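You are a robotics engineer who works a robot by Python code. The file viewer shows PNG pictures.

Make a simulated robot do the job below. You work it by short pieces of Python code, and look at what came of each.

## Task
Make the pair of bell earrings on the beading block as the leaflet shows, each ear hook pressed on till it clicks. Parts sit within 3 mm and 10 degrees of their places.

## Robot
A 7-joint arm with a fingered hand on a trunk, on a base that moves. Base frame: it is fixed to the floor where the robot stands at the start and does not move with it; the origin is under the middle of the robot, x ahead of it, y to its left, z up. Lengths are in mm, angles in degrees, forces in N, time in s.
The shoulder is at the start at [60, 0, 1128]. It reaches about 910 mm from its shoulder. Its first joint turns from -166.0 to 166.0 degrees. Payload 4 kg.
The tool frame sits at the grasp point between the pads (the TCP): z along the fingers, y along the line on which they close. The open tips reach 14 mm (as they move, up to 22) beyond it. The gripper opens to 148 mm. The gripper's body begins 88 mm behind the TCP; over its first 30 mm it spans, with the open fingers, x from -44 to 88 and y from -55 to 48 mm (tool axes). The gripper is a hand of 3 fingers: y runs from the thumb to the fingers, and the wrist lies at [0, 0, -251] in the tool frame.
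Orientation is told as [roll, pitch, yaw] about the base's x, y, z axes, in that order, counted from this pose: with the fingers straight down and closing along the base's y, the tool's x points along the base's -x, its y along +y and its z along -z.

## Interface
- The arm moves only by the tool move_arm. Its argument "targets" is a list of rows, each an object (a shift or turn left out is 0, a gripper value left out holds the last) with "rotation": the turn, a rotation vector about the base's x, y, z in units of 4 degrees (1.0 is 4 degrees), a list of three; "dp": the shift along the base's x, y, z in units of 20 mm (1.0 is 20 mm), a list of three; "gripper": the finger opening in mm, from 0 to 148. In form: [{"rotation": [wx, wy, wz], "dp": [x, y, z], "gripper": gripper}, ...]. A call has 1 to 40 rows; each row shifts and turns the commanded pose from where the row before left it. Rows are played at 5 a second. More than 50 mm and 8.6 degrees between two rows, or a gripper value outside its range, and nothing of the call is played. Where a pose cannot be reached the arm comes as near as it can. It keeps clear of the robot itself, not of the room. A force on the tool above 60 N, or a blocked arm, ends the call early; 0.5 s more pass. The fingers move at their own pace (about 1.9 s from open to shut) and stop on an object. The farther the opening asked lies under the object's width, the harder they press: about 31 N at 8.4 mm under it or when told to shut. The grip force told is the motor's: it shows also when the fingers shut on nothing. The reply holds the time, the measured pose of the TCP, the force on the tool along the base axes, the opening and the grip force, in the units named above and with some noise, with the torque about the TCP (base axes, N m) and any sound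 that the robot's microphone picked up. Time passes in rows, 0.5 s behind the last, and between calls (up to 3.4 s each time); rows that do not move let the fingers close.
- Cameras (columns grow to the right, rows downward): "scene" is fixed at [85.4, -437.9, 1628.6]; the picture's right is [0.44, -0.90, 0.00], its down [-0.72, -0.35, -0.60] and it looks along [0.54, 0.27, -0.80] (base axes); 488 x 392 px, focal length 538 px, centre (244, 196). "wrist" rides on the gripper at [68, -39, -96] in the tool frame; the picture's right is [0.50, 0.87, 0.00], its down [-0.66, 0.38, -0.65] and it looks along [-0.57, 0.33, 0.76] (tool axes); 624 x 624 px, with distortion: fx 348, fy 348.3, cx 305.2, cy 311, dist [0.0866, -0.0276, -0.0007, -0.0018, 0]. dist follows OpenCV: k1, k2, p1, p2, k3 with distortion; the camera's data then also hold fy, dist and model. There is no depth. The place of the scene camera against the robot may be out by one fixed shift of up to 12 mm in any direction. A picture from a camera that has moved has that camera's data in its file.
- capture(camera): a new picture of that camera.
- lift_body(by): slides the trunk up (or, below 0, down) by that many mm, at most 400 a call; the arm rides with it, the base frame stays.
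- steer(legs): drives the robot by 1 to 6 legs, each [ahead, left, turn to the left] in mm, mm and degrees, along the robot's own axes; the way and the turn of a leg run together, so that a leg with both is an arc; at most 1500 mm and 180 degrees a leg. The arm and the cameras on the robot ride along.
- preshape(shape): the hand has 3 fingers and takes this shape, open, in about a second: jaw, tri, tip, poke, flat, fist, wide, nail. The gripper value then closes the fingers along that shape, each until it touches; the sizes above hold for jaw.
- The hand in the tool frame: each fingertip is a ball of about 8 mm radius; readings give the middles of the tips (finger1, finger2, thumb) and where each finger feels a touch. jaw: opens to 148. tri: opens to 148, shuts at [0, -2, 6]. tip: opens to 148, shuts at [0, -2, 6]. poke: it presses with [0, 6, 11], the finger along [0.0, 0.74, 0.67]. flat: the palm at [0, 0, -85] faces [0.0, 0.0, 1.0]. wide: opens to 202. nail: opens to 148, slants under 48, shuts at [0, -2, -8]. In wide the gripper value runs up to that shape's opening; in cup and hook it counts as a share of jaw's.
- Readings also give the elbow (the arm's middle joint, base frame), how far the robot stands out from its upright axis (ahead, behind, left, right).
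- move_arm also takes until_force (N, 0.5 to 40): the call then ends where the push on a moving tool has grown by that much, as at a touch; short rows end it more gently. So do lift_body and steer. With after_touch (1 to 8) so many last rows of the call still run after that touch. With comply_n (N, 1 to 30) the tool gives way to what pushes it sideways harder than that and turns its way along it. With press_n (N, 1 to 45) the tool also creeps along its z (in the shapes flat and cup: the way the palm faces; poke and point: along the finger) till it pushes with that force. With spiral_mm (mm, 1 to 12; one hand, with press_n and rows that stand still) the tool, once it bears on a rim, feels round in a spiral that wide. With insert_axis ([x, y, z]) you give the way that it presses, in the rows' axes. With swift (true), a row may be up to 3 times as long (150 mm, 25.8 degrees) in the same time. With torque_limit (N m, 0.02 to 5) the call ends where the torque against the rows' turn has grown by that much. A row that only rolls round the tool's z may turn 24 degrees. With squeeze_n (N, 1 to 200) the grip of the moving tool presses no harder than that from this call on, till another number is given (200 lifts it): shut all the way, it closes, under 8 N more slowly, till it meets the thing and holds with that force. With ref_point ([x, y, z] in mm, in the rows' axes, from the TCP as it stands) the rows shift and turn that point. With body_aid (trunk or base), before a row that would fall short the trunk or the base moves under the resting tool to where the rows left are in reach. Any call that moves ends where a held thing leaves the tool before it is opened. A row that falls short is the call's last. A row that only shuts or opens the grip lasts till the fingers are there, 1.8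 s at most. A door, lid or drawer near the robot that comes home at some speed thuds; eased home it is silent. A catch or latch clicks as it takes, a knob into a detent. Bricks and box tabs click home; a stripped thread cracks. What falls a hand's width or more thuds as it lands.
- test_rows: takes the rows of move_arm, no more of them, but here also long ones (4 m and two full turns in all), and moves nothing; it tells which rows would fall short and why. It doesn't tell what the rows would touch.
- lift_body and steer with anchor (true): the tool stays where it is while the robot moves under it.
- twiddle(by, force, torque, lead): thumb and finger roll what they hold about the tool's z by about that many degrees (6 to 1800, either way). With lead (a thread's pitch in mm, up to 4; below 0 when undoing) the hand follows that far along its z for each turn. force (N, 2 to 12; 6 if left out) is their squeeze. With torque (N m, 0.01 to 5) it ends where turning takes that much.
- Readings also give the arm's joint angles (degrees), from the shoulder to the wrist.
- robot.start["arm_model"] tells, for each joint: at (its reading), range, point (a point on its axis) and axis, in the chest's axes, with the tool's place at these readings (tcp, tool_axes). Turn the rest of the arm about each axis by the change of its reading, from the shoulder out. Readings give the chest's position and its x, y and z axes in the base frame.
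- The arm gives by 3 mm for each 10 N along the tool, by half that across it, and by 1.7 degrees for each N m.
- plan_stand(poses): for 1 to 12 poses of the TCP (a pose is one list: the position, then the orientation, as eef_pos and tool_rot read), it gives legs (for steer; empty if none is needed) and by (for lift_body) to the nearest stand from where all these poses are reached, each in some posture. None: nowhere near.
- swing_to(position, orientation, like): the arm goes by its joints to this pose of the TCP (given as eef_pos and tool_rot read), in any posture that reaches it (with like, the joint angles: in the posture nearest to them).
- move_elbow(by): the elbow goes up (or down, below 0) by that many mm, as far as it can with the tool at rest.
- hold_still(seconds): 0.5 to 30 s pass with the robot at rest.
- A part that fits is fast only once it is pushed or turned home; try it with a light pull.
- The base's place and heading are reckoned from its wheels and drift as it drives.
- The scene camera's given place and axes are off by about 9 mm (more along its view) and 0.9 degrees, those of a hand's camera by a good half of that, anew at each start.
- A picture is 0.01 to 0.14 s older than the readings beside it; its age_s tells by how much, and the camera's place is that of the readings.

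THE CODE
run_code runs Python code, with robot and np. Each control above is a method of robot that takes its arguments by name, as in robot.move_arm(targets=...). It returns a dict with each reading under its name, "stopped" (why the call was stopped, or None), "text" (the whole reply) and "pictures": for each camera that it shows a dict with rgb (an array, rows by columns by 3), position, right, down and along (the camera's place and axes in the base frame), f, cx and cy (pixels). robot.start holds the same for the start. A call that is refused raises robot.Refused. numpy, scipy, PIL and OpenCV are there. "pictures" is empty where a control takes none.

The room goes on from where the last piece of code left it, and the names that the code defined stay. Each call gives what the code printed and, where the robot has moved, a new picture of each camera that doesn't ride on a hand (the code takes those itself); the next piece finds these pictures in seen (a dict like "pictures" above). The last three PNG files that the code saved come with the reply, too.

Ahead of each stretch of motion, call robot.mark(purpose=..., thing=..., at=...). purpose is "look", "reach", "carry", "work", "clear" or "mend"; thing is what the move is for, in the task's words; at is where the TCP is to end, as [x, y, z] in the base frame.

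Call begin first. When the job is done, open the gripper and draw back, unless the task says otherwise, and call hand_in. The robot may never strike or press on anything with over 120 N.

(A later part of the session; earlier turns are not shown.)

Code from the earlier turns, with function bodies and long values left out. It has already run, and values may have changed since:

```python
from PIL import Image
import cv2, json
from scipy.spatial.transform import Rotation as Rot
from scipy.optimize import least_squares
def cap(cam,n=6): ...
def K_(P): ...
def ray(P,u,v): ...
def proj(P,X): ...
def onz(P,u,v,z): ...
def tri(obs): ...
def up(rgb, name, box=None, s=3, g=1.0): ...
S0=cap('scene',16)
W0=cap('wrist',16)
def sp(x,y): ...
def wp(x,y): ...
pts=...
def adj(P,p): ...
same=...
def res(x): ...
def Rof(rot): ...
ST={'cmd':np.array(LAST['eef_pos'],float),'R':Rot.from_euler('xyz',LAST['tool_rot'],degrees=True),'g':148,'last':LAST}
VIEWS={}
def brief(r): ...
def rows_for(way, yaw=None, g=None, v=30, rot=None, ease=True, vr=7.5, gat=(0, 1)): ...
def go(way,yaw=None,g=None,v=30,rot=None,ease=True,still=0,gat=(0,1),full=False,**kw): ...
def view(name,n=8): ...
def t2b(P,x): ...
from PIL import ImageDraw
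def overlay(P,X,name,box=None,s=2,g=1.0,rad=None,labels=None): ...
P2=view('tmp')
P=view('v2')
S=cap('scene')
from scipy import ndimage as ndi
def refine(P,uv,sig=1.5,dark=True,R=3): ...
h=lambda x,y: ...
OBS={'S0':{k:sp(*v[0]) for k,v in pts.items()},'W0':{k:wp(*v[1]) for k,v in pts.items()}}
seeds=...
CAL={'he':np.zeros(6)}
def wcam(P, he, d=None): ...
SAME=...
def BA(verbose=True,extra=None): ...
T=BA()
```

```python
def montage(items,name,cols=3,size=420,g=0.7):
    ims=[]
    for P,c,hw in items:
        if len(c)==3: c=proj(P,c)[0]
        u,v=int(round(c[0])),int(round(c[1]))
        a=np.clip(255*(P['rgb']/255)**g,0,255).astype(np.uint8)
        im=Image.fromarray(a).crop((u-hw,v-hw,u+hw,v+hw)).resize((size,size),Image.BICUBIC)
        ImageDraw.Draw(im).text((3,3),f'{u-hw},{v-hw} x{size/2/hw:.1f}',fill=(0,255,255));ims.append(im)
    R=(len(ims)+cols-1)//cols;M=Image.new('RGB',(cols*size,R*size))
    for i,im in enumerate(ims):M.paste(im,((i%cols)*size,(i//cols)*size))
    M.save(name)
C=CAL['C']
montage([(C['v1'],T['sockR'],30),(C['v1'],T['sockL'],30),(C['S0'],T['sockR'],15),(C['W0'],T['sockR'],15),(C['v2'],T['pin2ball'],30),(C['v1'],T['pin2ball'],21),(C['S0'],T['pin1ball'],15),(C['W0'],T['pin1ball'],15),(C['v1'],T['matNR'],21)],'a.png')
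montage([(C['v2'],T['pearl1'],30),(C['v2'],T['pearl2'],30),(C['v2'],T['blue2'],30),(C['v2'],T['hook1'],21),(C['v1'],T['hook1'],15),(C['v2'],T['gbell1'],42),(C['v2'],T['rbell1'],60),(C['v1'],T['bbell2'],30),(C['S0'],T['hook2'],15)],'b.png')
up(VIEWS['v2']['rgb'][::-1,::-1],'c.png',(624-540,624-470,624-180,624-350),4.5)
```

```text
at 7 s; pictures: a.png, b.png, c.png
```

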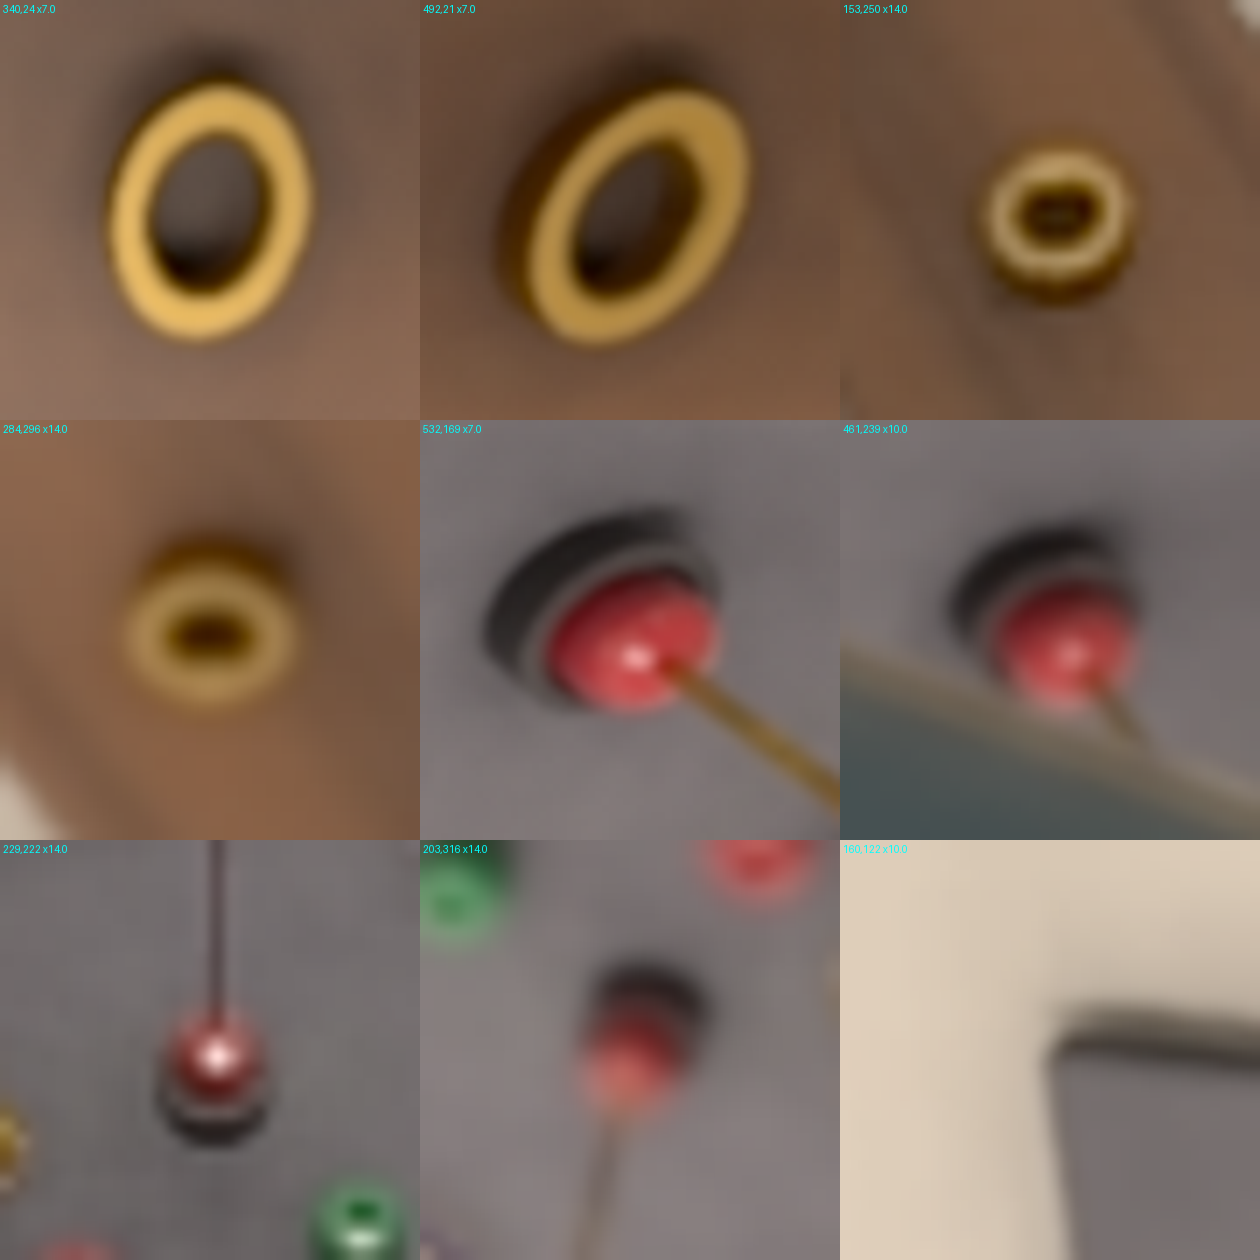

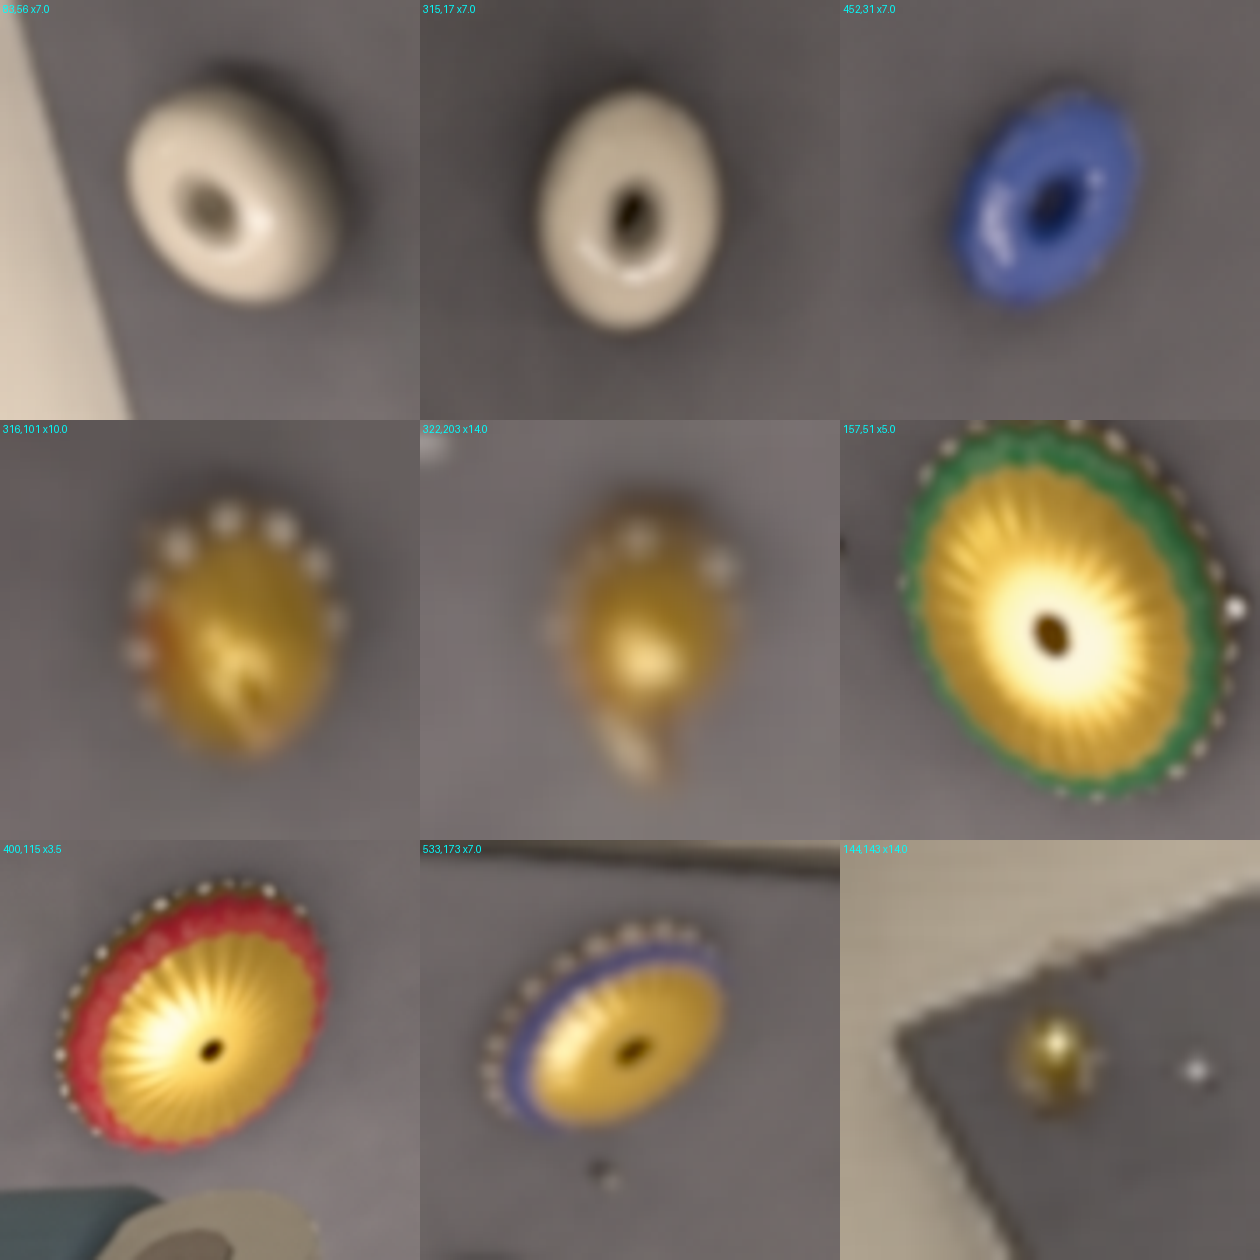

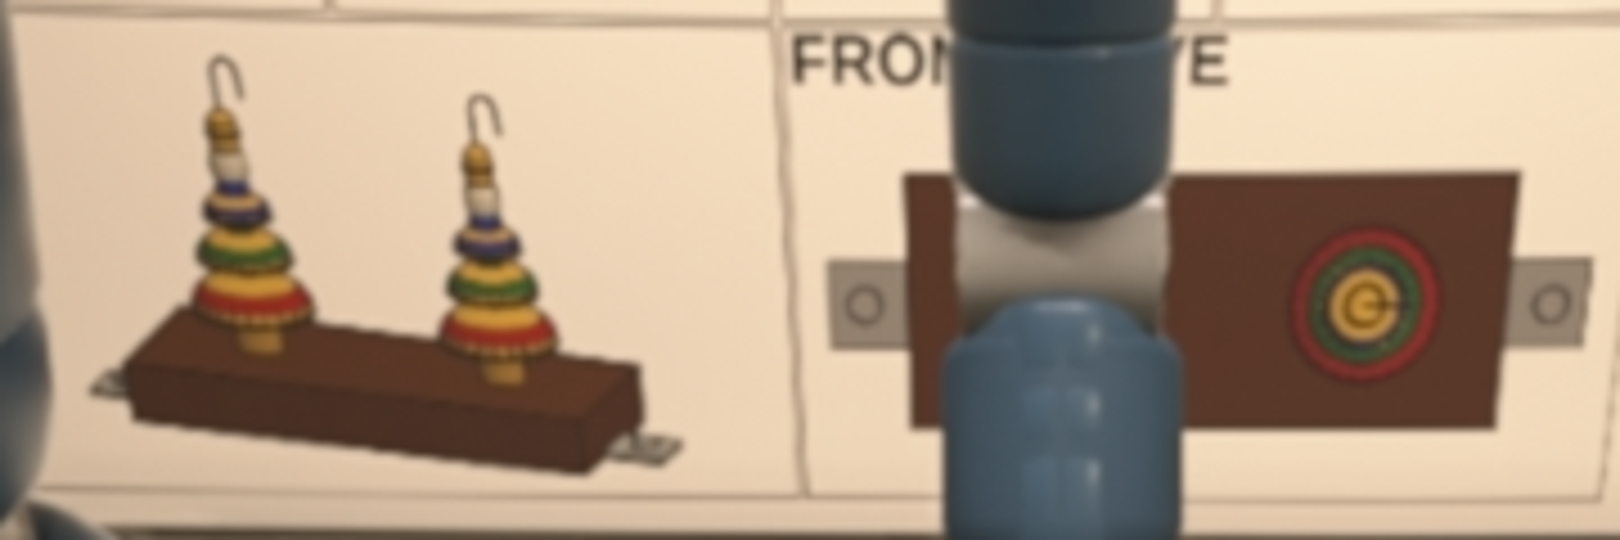

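```python
def edge_v(P,u,v0,R=8):
    g=ndi.gaussian_filter(P['rgb'].mean(2),(0.5,2))[v0-R:v0+R+1,u]
    d=np.abs(np.diff(g));i=np.argmax(d);w=d[max(0,i-2):i+3];return v0-R+0.5+np.sum(w*np.arange(max(0,i-2),max(0,i-2)+len(w)))/w.sum()
e1=[(u,edge_v(C['v1'],u,int(306+(u-240)*10/155))) for u in (250,265,345,370)]
e2=[(u,edge_v(C['v2'],u,int(282+(u-250)*10.5/175))) for u in (260,290,320,350)]
print(e1,e2)
for z in (812,815,818,821):
    A=np.array([onz(C['v1'],*e,z) for e in e1]);B=np.array([onz(C['v2'],*e,z) for e in e2])
    d=A[-1]-A[0];d/=np.linalg.norm(d);n=np.array([d[1],-d[0],0]);print(z,(B-A[0])@n)
def ringfit(P,X,z,rs=(5,9)):
    # rectified view on plane z
    s=10;n=300;xx,yy=np.meshgrid((np.arange(n)-n/2+.5)/s,(np.arange(n)-n/2+.5)/s)
    W=np.stack([X[0]+xx.ravel(),X[1]-yy.ravel(),np.full(n*n,z)],1);uv=proj(P,W).astype(np.float32).reshape(n,n,2)
    return cv2.remap(P['rgb'].astype(np.float32),uv[...,0],uv[...,1],cv2.INTER_CUBIC)
def rect(items,name,cols=4,g=0.7):
    ims=[]
    for P,X in items:
        a=np.clip(255*(np.clip(ringfit(P,X,X[2]),0,255)/255)**g,0,255).astype(np.uint8);im=Image.fromarray(a);d=ImageDraw.Draw(im)
        for k in range(0,301,50): d.line([k,147,k,153],fill=(0,255,255));d.line([147,k,153,k],fill=(0,255,255))
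        ims.append(im)
    R=(len(ims)+cols-1)//cols;M=Image.new('RGB',(cols*300,R*300))
    for i,im in enumerate(ims):M.paste(im,((i%cols)*300,(i//cols)*300))
    M.save(name)
rect([(C['v1'],T['sockR']),(C['v1'],T['sockL']),(C['v2'],T['pin1ball']),(C['v2'],T['pearl2']),(C['v2'],T['red1c']),(C['v2'],T['green1c']),(C['v2'],T['blue2c']),(C['v2'],T['hook1']),(C['v2'],T['gbell1']),(C['v2'],T['bbell1']),(C['v2'],T['rbell1']),(C['v2'],T['pin1top'])],'a.png')
```

```text
[(250, np.float64(307.28742036112897)), (265, np.float64(308.3511961007306)), (345, np.float64(313.6341766690671)), (370, np.float64(315.48825249505086))] [(260, np.float64(282.63775835644554)), (290, np.float64(284.743791851189)), (320, np.float64(287.1398147333938)), (350, np.float64(289.2009993172055))]
812 [-0.19 -0.37 -0.23 -0.4 ]
815 [ 0.17 -0.01  0.12 -0.04]
818 [0.52 0.34 0.48 0.32]
821 [0.88 0.7  0.83 0.68]
at 7 s; pictures: a.png
```

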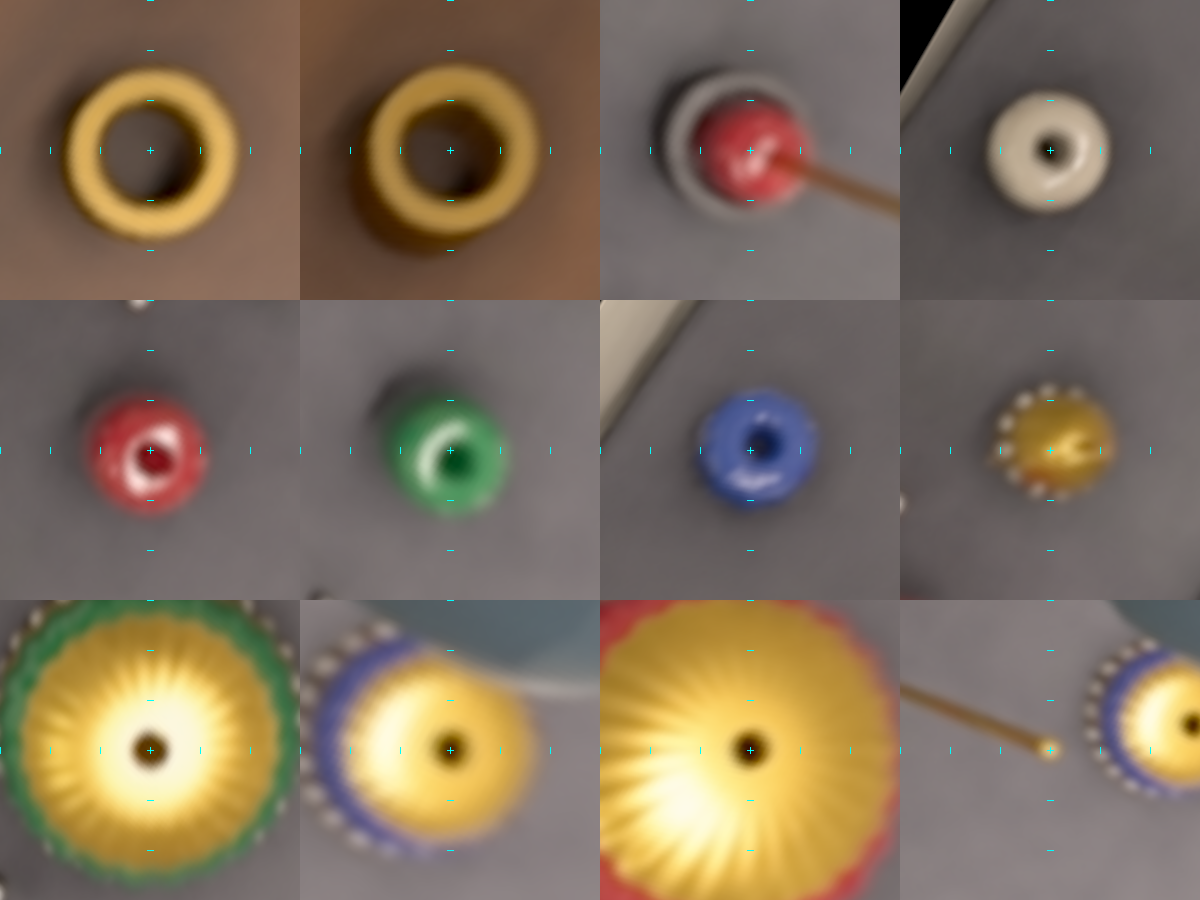

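```python
for k in OBS['v2']:
    if k in OBS['v1']: print(k,tri([(C[v],OBS[v][k]) for v in('v1','v2')]),OBS['v1'][k],OBS['v2'][k])
def mark_obs(v,name,box,s):
    im=up(VIEWS[v]['rgb'],name,box,s,0.7);d=ImageDraw.Draw(im)
    for k,(u,w) in OBS[v].items():
        u=(u+.5-box[0])*s;w=(w+.5-box[1])*s;d.line([u-4,w,u+4,w],fill=(0,255,255));d.line([u,w-4,u,w+4],fill=(0,255,255));d.text((u+8,w),k)
    im.save(name)
mark_obs('v1','a.png',(170,130,440,270),6)
mark_obs('v2','b.png',(90,20,510,280),4)
```

```text
pin2ball (array([632.53, -95.73, 825.66]), [0.14, 0.28]) (482.5, 260.0) (561.5, 199.5)
pearl1 (array([ 457.66, -283.15,  826.39]), [0.01, 0.05]) (202.4375, 201.6875) (112.9375, 85.9375)
gbell1 (array([ 479.89, -248.54,  826.66]), [0.01, 0.03]) (253.0625, 204.6875) (198.9375, 93.5625)
pearl2 (array([ 499.23, -177.31,  828.93]), [0.05, 0.07]) (340.9375, 182.9375) (344.8125, 47.0625)
red1 (array([ 509.93, -214.59,  831.  ]), [0.08, 0.15]) (306.5625, 217.5625) (288.4375, 118.1875)
green1 (array([ 534.82, -240.99,  829.51]), [0.1, 0.17]) (294.9375, 252.5625) (272.6875, 185.3125)
blue2 (array([ 538.91, -121.8 ,  820.97]), [0.12, 0.15]) (423.0625, 186.4375) (481.6875, 60.6875)
blue1 (array([ 581.55, -288.33,  823.36]), [0.09, 0.12]) (279.4375, 302.3125) (254.0625, 270.3125)
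sa (array([ 464.08, -265.47,  820.09]), [0.1, 0.17]) (225.9375, 194.8125) (153.4375, 76.9375)
sb (array([ 510.36, -199.54,  821.12]), [0.12, 0.21]) (322.0625, 204.1875) (314.0625, 97.4375)
sc (array([ 533.61, -166.6 ,  820.83]), [0.07, 0.08]) (369.0625, 207.9375) (389.6875, 105.3125)
sd (array([ 524.18, -258.36,  821.14]), [0.01, 0.02]) (273.1875, 247.1875) (239.4375, 178.5625)
se (array([582.66, -97.2 , 820.19]), [0.07, 0.06]) (466.4375, 214.9375) (545.9375, 118.4375)
at 7 s; pictures: a.png, b.png
```

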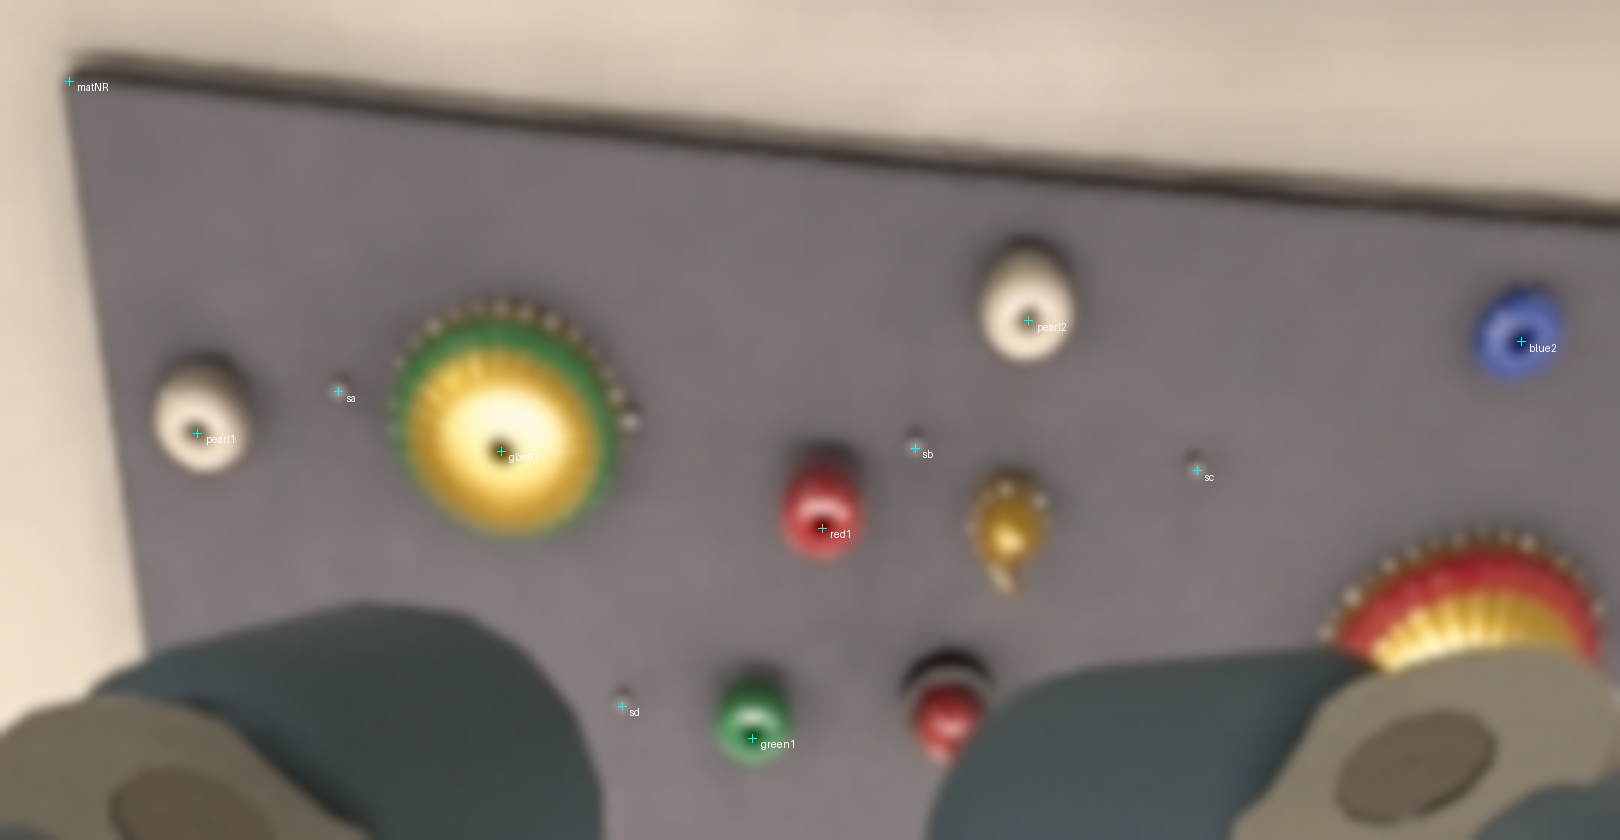

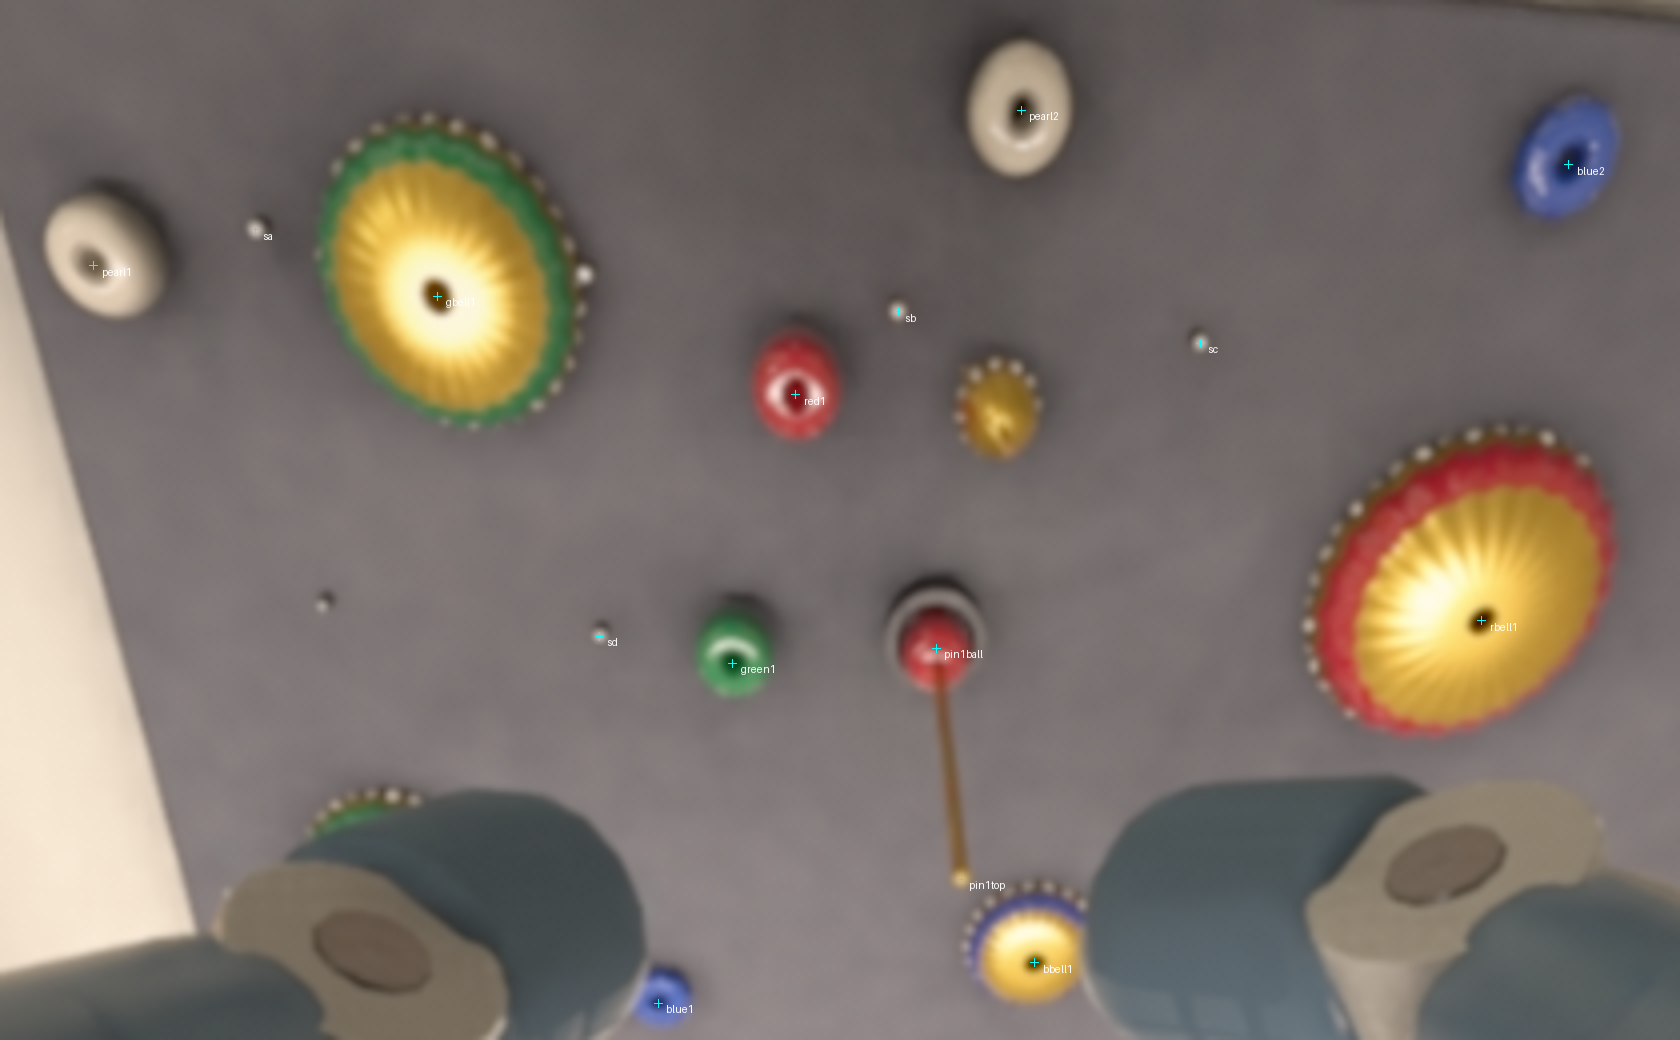

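```python
for k in ('sa','sb','sc','sd','se','red1','green1'):
    OBS['v1'].pop(k,None)
def viewc(name,n=8):
    P=view(name,n);return wcam(P,CAL['he'])
r=go([[547.5,-214.5,915],[547.5,-214.5,895]],g=26,v=16,still=2,full=True)
Q=viewc('v3');overlay(Q,[t2b(Q,t) for t in Q['tips']]+[T['pin1top'],T['pin1ball']],'a.png',(180,150,440,410),4,0.8,rad=8)
up(Q['rgb'],'b.png',s=2)
```

```text
t: 7.9
eef_pos: [549.0, -212.7, 895.4]
tool_rot: [0.0, 0.0, -60.2]
contact_force: [0.0, -0.3, -0.7]
mean force: [-0.22, -0.3, -0.45]
wrist_torque: [0.02, 0.0, 0.03]
gripper_width: 25.4
finger_force: 0.0
shape: tip
fingertips: [[17.2, 9.6, 5.7], [-17.3, 10.0, 5.6], [0.6, -20.0, 5.3]]
joint angles: [10.3, 37.3, -15.6, 105.5, 15.1, 39.0, -64.5]
elbow: [352.8, -89.5, 1376.5]
joints allow a turn about the tool's z of: [270.0, -170.0]
trunk travel left (down, up): [-563.0, 27.0]
robot x, y, heading: [66.2, -36.3, -0.1]
stands out: [542.0, 334.0, 325.0, 317.0]
chest position: [64.4, -38.4, 1127.8]
chest axes: [[1.0, -0.0014, 0.0], [0.0014, 1.0, 0.0], [0.0, 0.0, 1.0]]
at 8 s; pictures: scene, a.png, b.png
```

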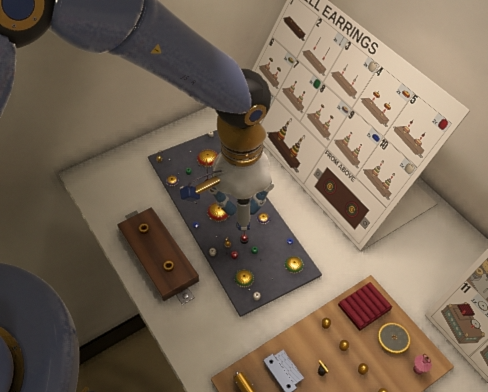

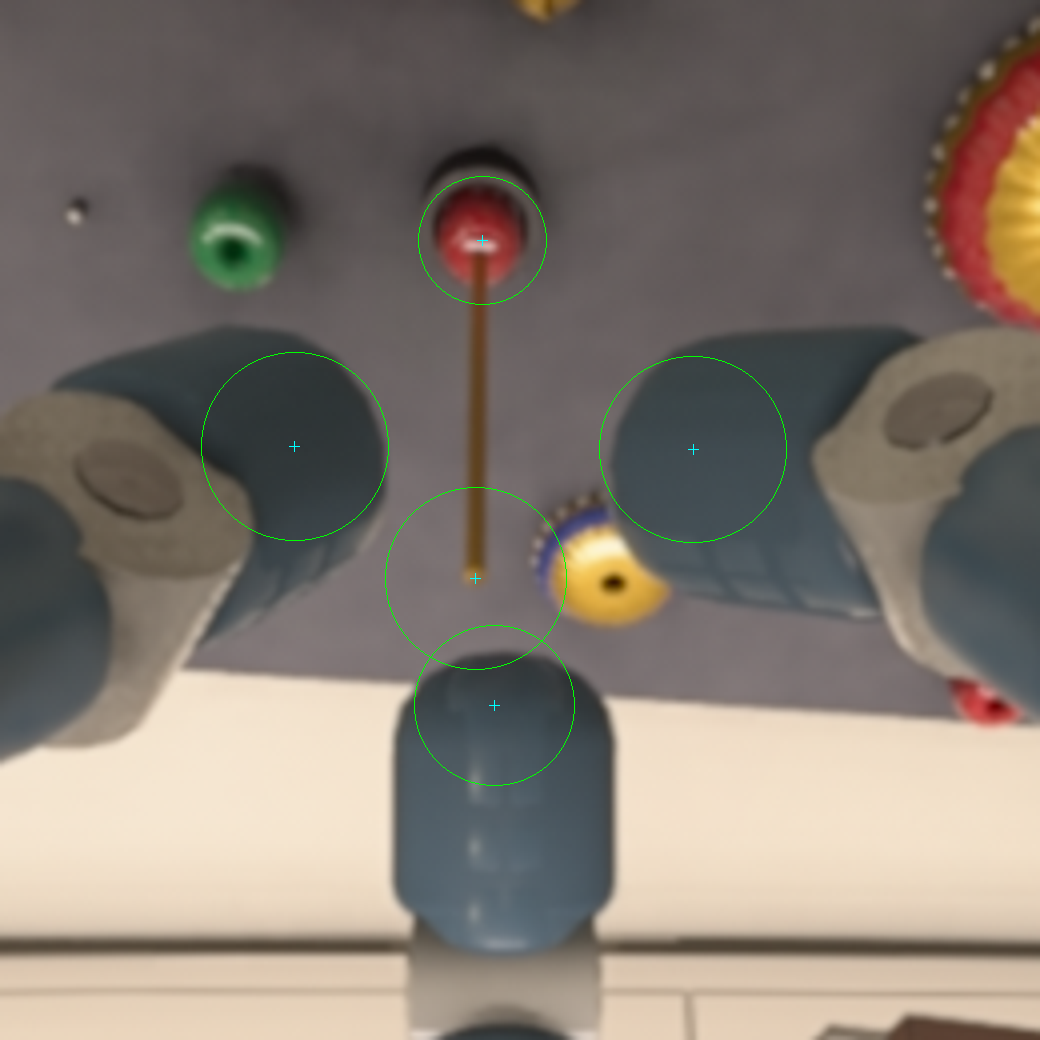

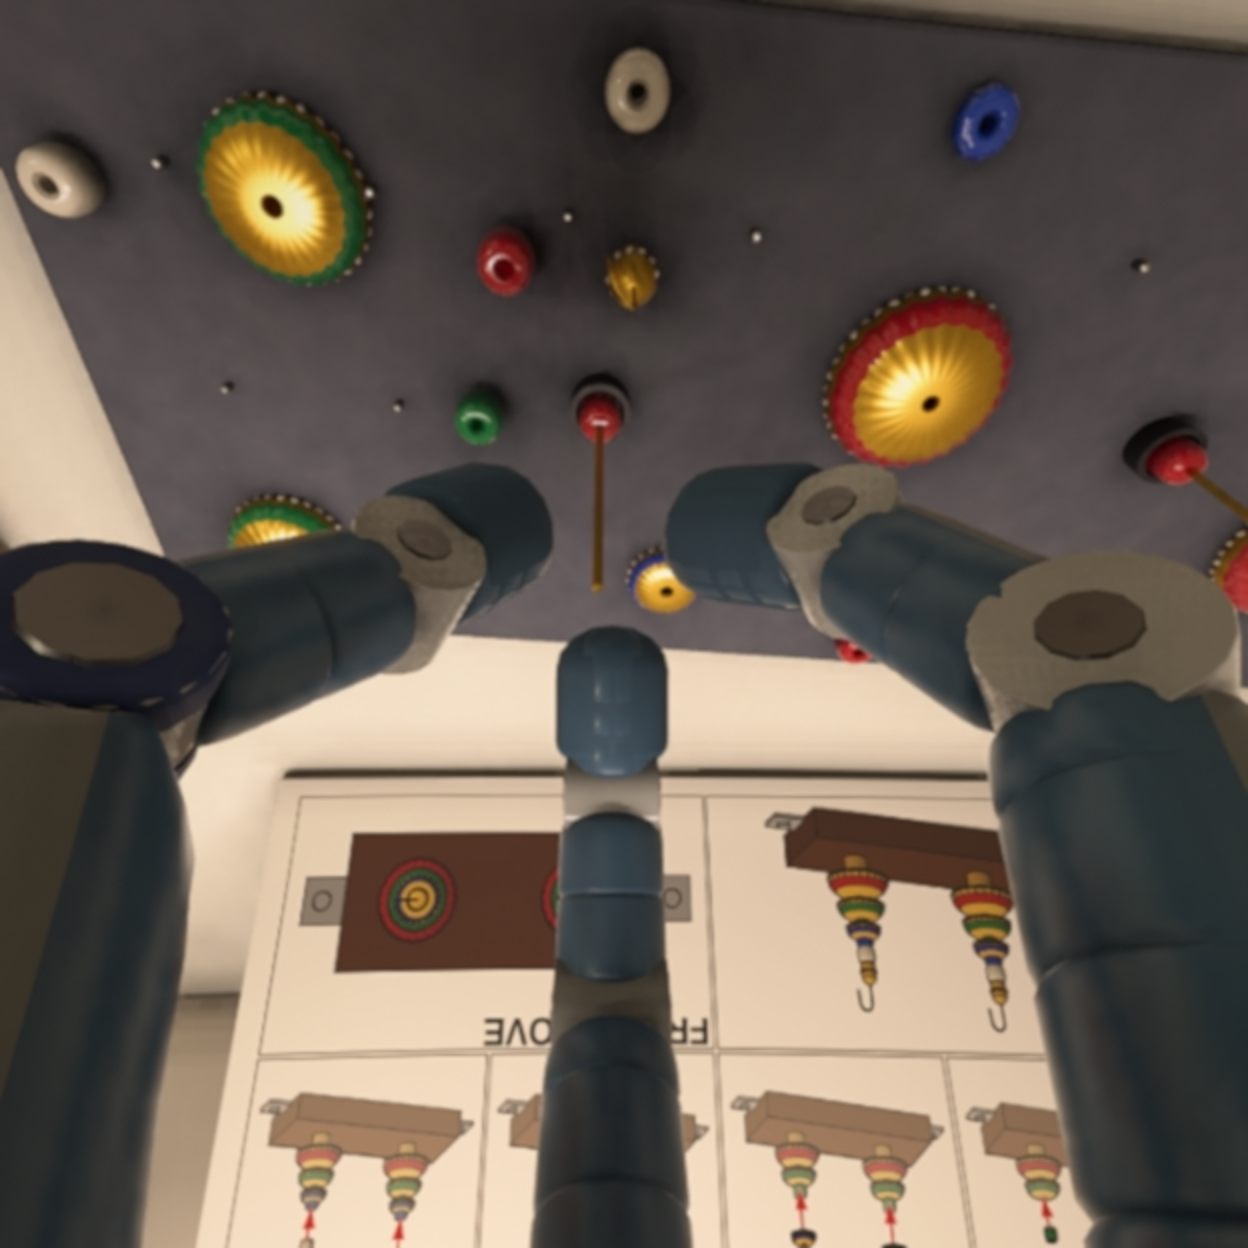

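```python
def addobs(v,keys,sig=None):
    Q=wcam(VIEWS[v],CAL['he']);OBS[v]={}
    for k in keys:
        uv=proj(Q,CAL['T'][k])[0]
        if not(8<uv[0]<616 and 8<uv[1]<616): continue
        dep=np.dot(CAL['T'][k]-Q['position'],Q['along'])
        if 'top' in k: OBS[v][k]=refine(Q,uv,0.8*348/dep,False,4)
        else: OBS[v][k]=refine(Q,uv,1.15*348/dep,True,6)
addobs('v3',['pearl1','pearl2','gbell1','rbell1','bbell1','blue2','pin1top'])
r=go([546.7,-216.7,868],yaw=-90,v=12,still=1)
Q=viewc('v4');addobs('v4',['pearl2','gbell1','rbell1','blue2','pin1top','pearl1'])
mark_obs('v4','a.png',(0,0,624,624),2)
```

```text
t 9.5 pos [545.8, -215.2, 868.0] rot [-0.1, -0.1, -89.7] F [0.1, 0.1, -0.9] w 25.6 ff 0.0 stop None
at 9 s; pictures: scene, a.png
```

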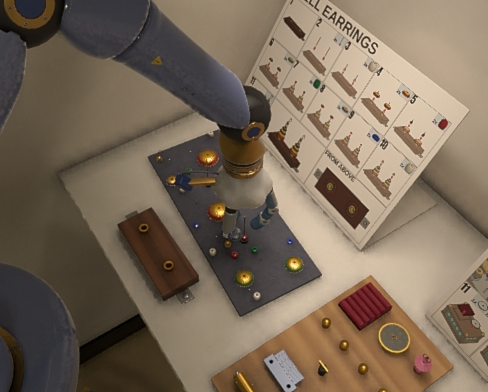

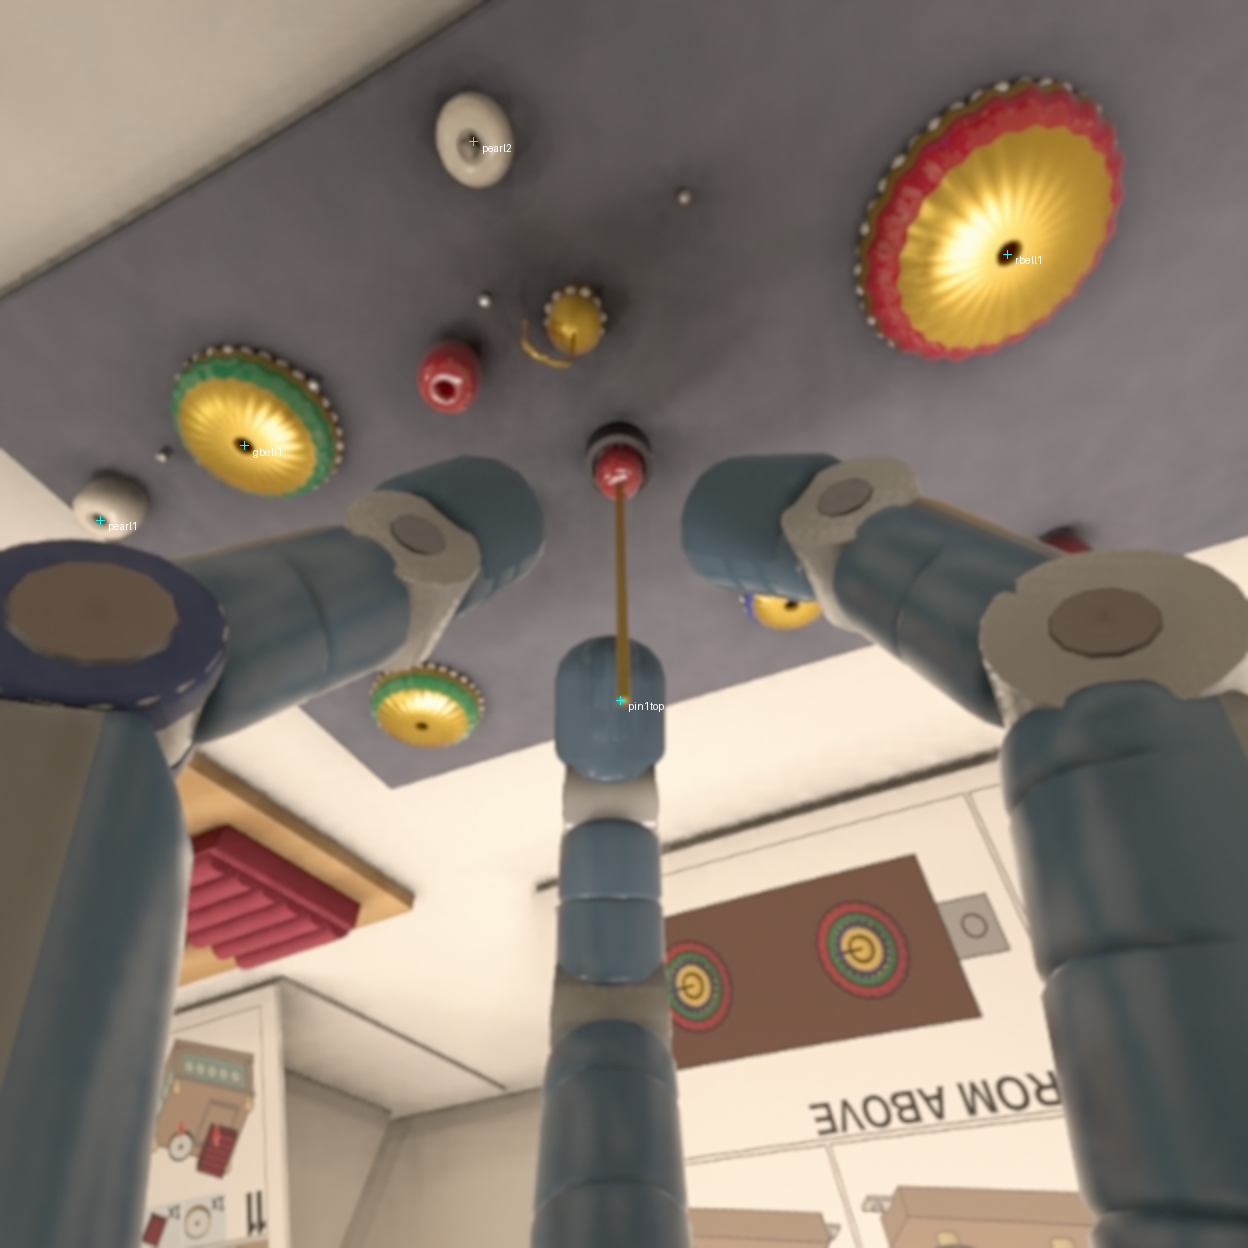

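```python
montage([(VIEWS['v2'],OBS['v2']['pin1top'],10),(VIEWS['v3'],OBS['v3']['pin1top'],10),(VIEWS['v4'],OBS['v4']['pin1top'],10)],'a.png')
print(OBS['v2']['pin1top'],OBS['v3']['pin1top'],OBS['v4']['pin1top'])
OBS['v4'].pop('pin1top');OBS['v4'].pop('pearl2');OBS['v4'].pop('pearl1')
OBS['v4']['gbell2']=refine(VIEWS['v4'],h(422,726),1.8);OBS['v4']['bbell1']=refine(VIEWS['v4'],h(791,606),2)
for v,d in {'v2':{'sa':(309,154),'sb':(629,196),'sc':(780,211),'sd':(480,357),'se':(1091,237)},'v3':{'sa':(157,163),'sb':(567,217),'sc':(756,237),'sd':(398,407),'se':(1144,267)},'v4':{'sa':(162,457),'sb':(484,301),'sc':(685,198)}}.items():
    for k,uv in d.items(): OBS[v].pop(k,None)
T=BA()
for k in ('pin1top','pin1ball','pin2top','pin2ball','sockR','sockL','gbell1','rbell1','bbell1','pearl1','matNR'):print(k,T[k])
print(ST['last']['fingertips'])
```

```text
(329.8125, 239.3125) (296.0625, 294.1875) (309.6875, 349.5625)
cost 27.72071550553992 he [-6.39  2.3   0.56 -0.4   0.02 -0.3 ] sd [1.38 1.06 3.34 0.17 0.12 0.26]
S0 [ 1.32 -0.96  2.97 -0.27 -0.2  -0.17] rms 0.29 {}
W0 [ 0.89  0.24  0.03  0.01 -0.   -0.13] rms 0.34 {}
v1 [ 0.03  0.04 -0.15  0.    0.    0.02] rms 0.26 {}
v2 [-0.58  0.06  0.97  0.02  0.02  0.02] rms 0.22 {}
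v3 [ 0.44 -0.05 -0.11 -0.02 -0.02 -0.02] rms 0.14 {}
v4 [-0.02 -0.05 -0.07 -0.    0.01 -0.  ] rms 0.08 {}
pin1top [ 548.62 -217.15  897.8 ]
pin1ball [ 549.52 -216.98  829.92]
pin2top [ 630.18 -101.08  897.81]
pin2ball [631.88 -99.99 829.91]
sockR [ 436.71 -131.5   844.05]
sockL [481.92 -54.48 844.05]
gbell1 [ 481.22 -250.55  830.63]
rbell1 [ 583.42 -148.59  834.95]
bbell1 [ 606.66 -227.5   828.84]
pearl1 [ 459.29 -284.57  830.67]
matNR [ 419.55 -273.74  817.47]
[[18.1, 10.9, 6.4], [-18.2, 9.9, 6.0], [-0.1, -21.0, 5.5]]
at 9 s; pictures: a.png
```

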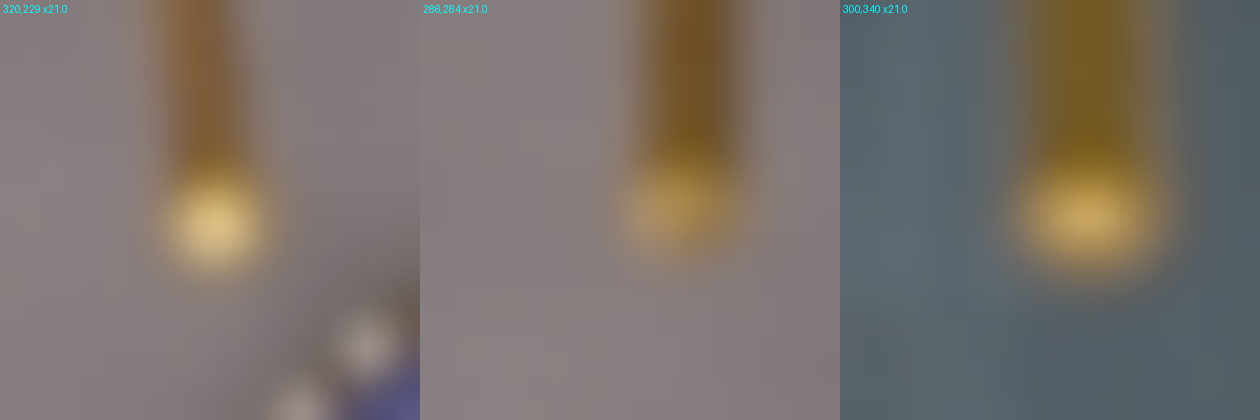

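```python
OBS['v3']['pin1top']=(298.3,293.4);OBS['v4']['pin1top']=(311.5,349.9)
def extra(he,X):
    P=VIEWS['v3'];Q=wcam(P,he)
    return [(proj(Q,t2b(P,[0,0,3]))[0][0]-305.0)/1.2, (X['pin1top'][0]-X['pin1ball'][0])/1.5,(X['pin1top'][1]-X['pin1ball'][1])/1.5]
T=BA(extra=extra)
for k in ('pin1top','pin1ball','pin2top','pin2ball','sockR','sockL','gbell1','rbell1','bbell1','pearl1','matNR'):print(k,T[k])
Q=wcam(VIEWS['v4'],CAL['he']);overlay(Q,[t2b(Q,t) for t in Q['tips']],'a.png',(180,150,440,410),4,0.8,rad=8)
```

```text
cost 27.8330701841871 he [-5.51  3.04  0.63 -0.39 -0.04 -0.3 ] sd [1.05 0.87 3.37 0.16 0.1  0.26]
S0 [ 1.02 -1.25  3.84 -0.24 -0.22 -0.15] rms 0.29 {}
W0 [ 1.29  0.04  0.    0.01  0.   -0.12] rms 0.36 {'pin2top': 1.0}
v1 [ 0.05  0.04 -0.09  0.   -0.01  0.02] rms 0.25 {}
v2 [-0.29  0.1   1.07 -0.01  0.03  0.02] rms 0.16 {}
v3 [ 0.62 -0.22 -0.13 -0.01 -0.05 -0.03] rms 0.12 {}
v4 [-0.14  0.04 -0.09  0.02  0.01 -0.  ] rms 0.08 {}
pin1top [ 550.39 -216.3   895.86]
pin1ball [ 550.26 -216.19  829.42]
pin2top [632.4  -99.42 895.88]
pin2ball [632.74 -98.94 829.41]
sockR [ 437.18 -130.55  843.42]
sockL [482.48 -53.36 843.42]
gbell1 [ 481.73 -249.85  830.31]
rbell1 [ 584.1  -147.69  834.65]
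bbell1 [ 607.44 -226.75  828.51]
pearl1 [ 459.75 -283.96  830.27]
matNR [ 419.99 -273.14  816.91]
at 9 s; pictures: a.png
```

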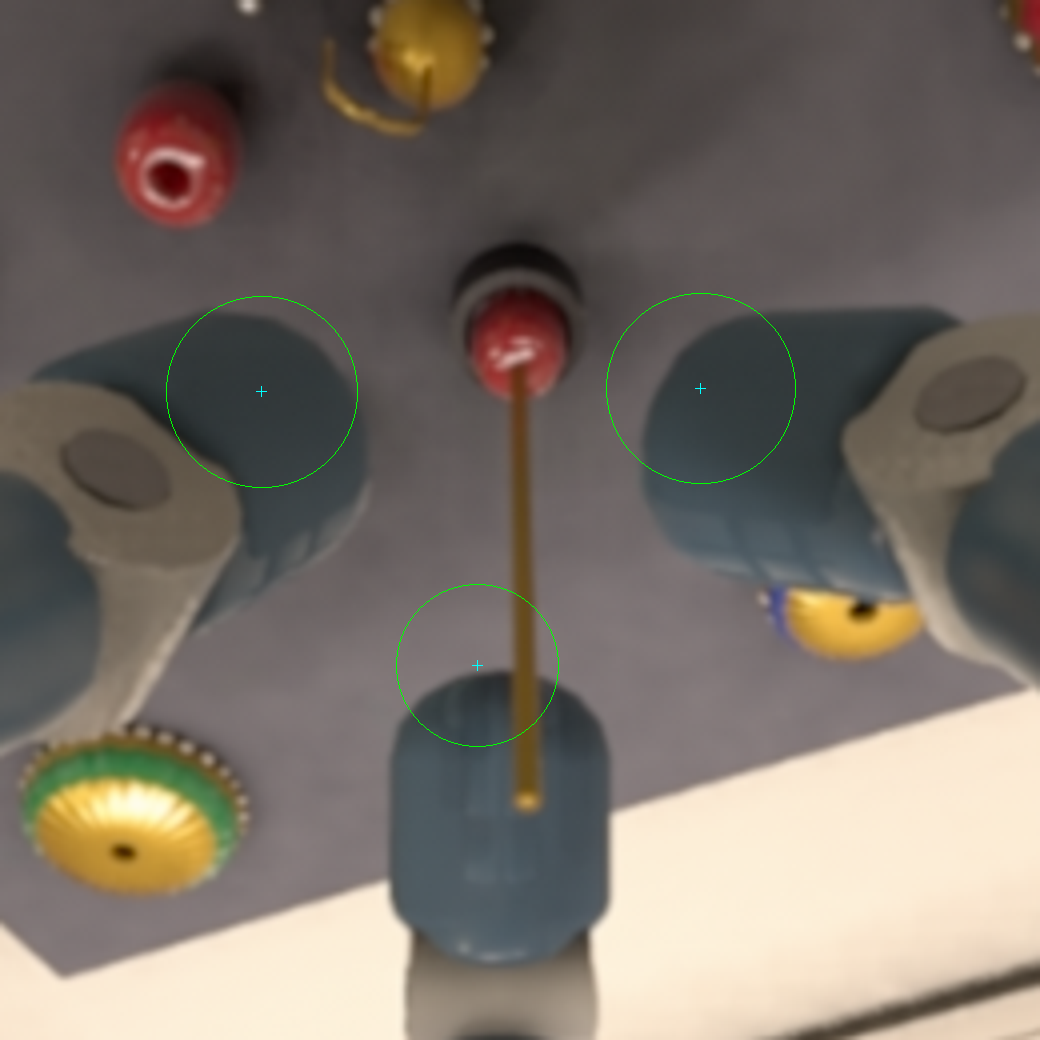

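```python
for v in ('W0','v1','v2','v3','v4'):
    P=VIEWS[v];R=Rof(P['rot']);print(v,R.T@(P['position']-P['eef']),np.round(R.T@P['along']*100,2),np.round(R.T@P['right']*100,2),P['age_s'])
P=view('tmp',1);print(P['position'],VIEWS['v4']['position'])
print(robot.test_rows(targets=[{'dp':[0,0,0]}])['text'])
print([robot.capture(camera='wrist')['pictures']['wrist']['position'] for _ in range(5)])
print(robot.capture(camera='wrist')['taken'])
```

```text
W0 [ 68.2 -38.  -96.8] [-56.61  32.85  75.6 ] [50.16 86.51 -0.02] 0.113
v1 [ 69.11 -38.78 -96.5 ] [-56.73  32.8   75.54] [49.93 86.64 -0.13] 0.097
v2 [ 67.45 -37.89 -94.4 ] [-56.66  32.86  75.57] [50.09 86.55 -0.07] 0.087
v3 [ 67.85 -40.2  -96.2 ] [-56.71  32.74  75.58] [50.05 86.57  0.05] 0.093
v4 [ 67.53 -37.82 -97.05] [-56.63  32.69  75.66] [49.89 86.66 -0.1 ] 0.084
[ 507.8 -147.7  965. ] [ 507.8 -147.7  965. ]
every row is in reach
fingertips at the last pose, as now bent (base frame): [[559.0, -198.0, 863.0], [558.0, -234.0, 863.0], [527.0, -216.0, 863.0]]
[array([ 507.8, -147.7,  965. ]), array([ 507.8, -147.7,  965. ]), array([ 507.8, -147.7,  965. ]), array([ 507.8, -147.7,  965. ]), array([ 507.8, -147.7,  965. ])]
at 9 s; pictures: scene
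```

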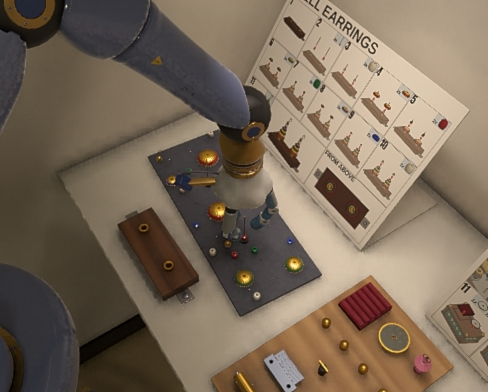

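```python
for v in ('v1','v2','v3','v4'): print(v,VIEWS[v]['position'],VIEWS[v]['eef'])
for i in range(2):
    r=robot.hold_still(seconds=0.5);ST['last']=r;P=view('tmp%d'%i,4)
    print(brief(r),r['fingertips'],r['joint angles'],P['position'],np.round(P['along']*100,2),refine(P,OBS['v4']['rbell1'],3),refine(P,OBS['v4']['gbell1'],2.5))
P=VIEWS['v4'];print(refine(P,OBS['v4']['rbell1'],3),refine(P,OBS['v4']['gbell1'],2.5),np.round(P['along']*100,2))
```

```text
v1 [ 388.7 -149.2 1105.7] [ 456.7 -189.9 1009.2]
v2 [ 470.7 -184.2 1034.9] [ 537.1 -223.9  940.5]
v3 [ 480.4 -173.8  991.6] [ 549.  -212.7  895.4]
v4 [ 507.8 -147.7  965. ] [ 545.8 -215.2  868. ]
t 10.0 pos [545.7, -215.2, 868.2] rot [0.0, 0.0, -89.6] F [-0.1, 0.1, 0.4] w 25.6 ff 0.2 stop None [[18.1, 10.9, 6.4], [-18.2, 9.9, 6.0], [-0.1, -21.0, 5.5]] [6.4, 41.7, -20.9, 105.4, 23.1, 37.1, -41.5] [ 507.5 -147.7  965.2] [ 33.01 -56.51 -75.61] (501.8125, 127.4375) (121.6875, 221.8125)
t 10.5 pos [545.8, -215.2, 868.0] rot [0.0, 0.0, -90.2] F [0.3, 0.0, 0.3] w 25.6 ff 0.0 stop None [[18.1, 10.9, 6.4], [-18.2, 9.9, 6.0], [-0.1, -21.0, 5.5]] [6.3, 41.7, -21.0, 105.4, 23.2, 37.1, -41.1] [ 509.8 -147.2  965.4] [ 32.59 -56.75 -75.61] (501.4375, 125.6875) (121.6875, 223.4375)
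(502.4375, 127.1875) (122.0625, 222.4375) [ 32.85 -56.59 -75.62]
at 10 s; pictures: scene
```

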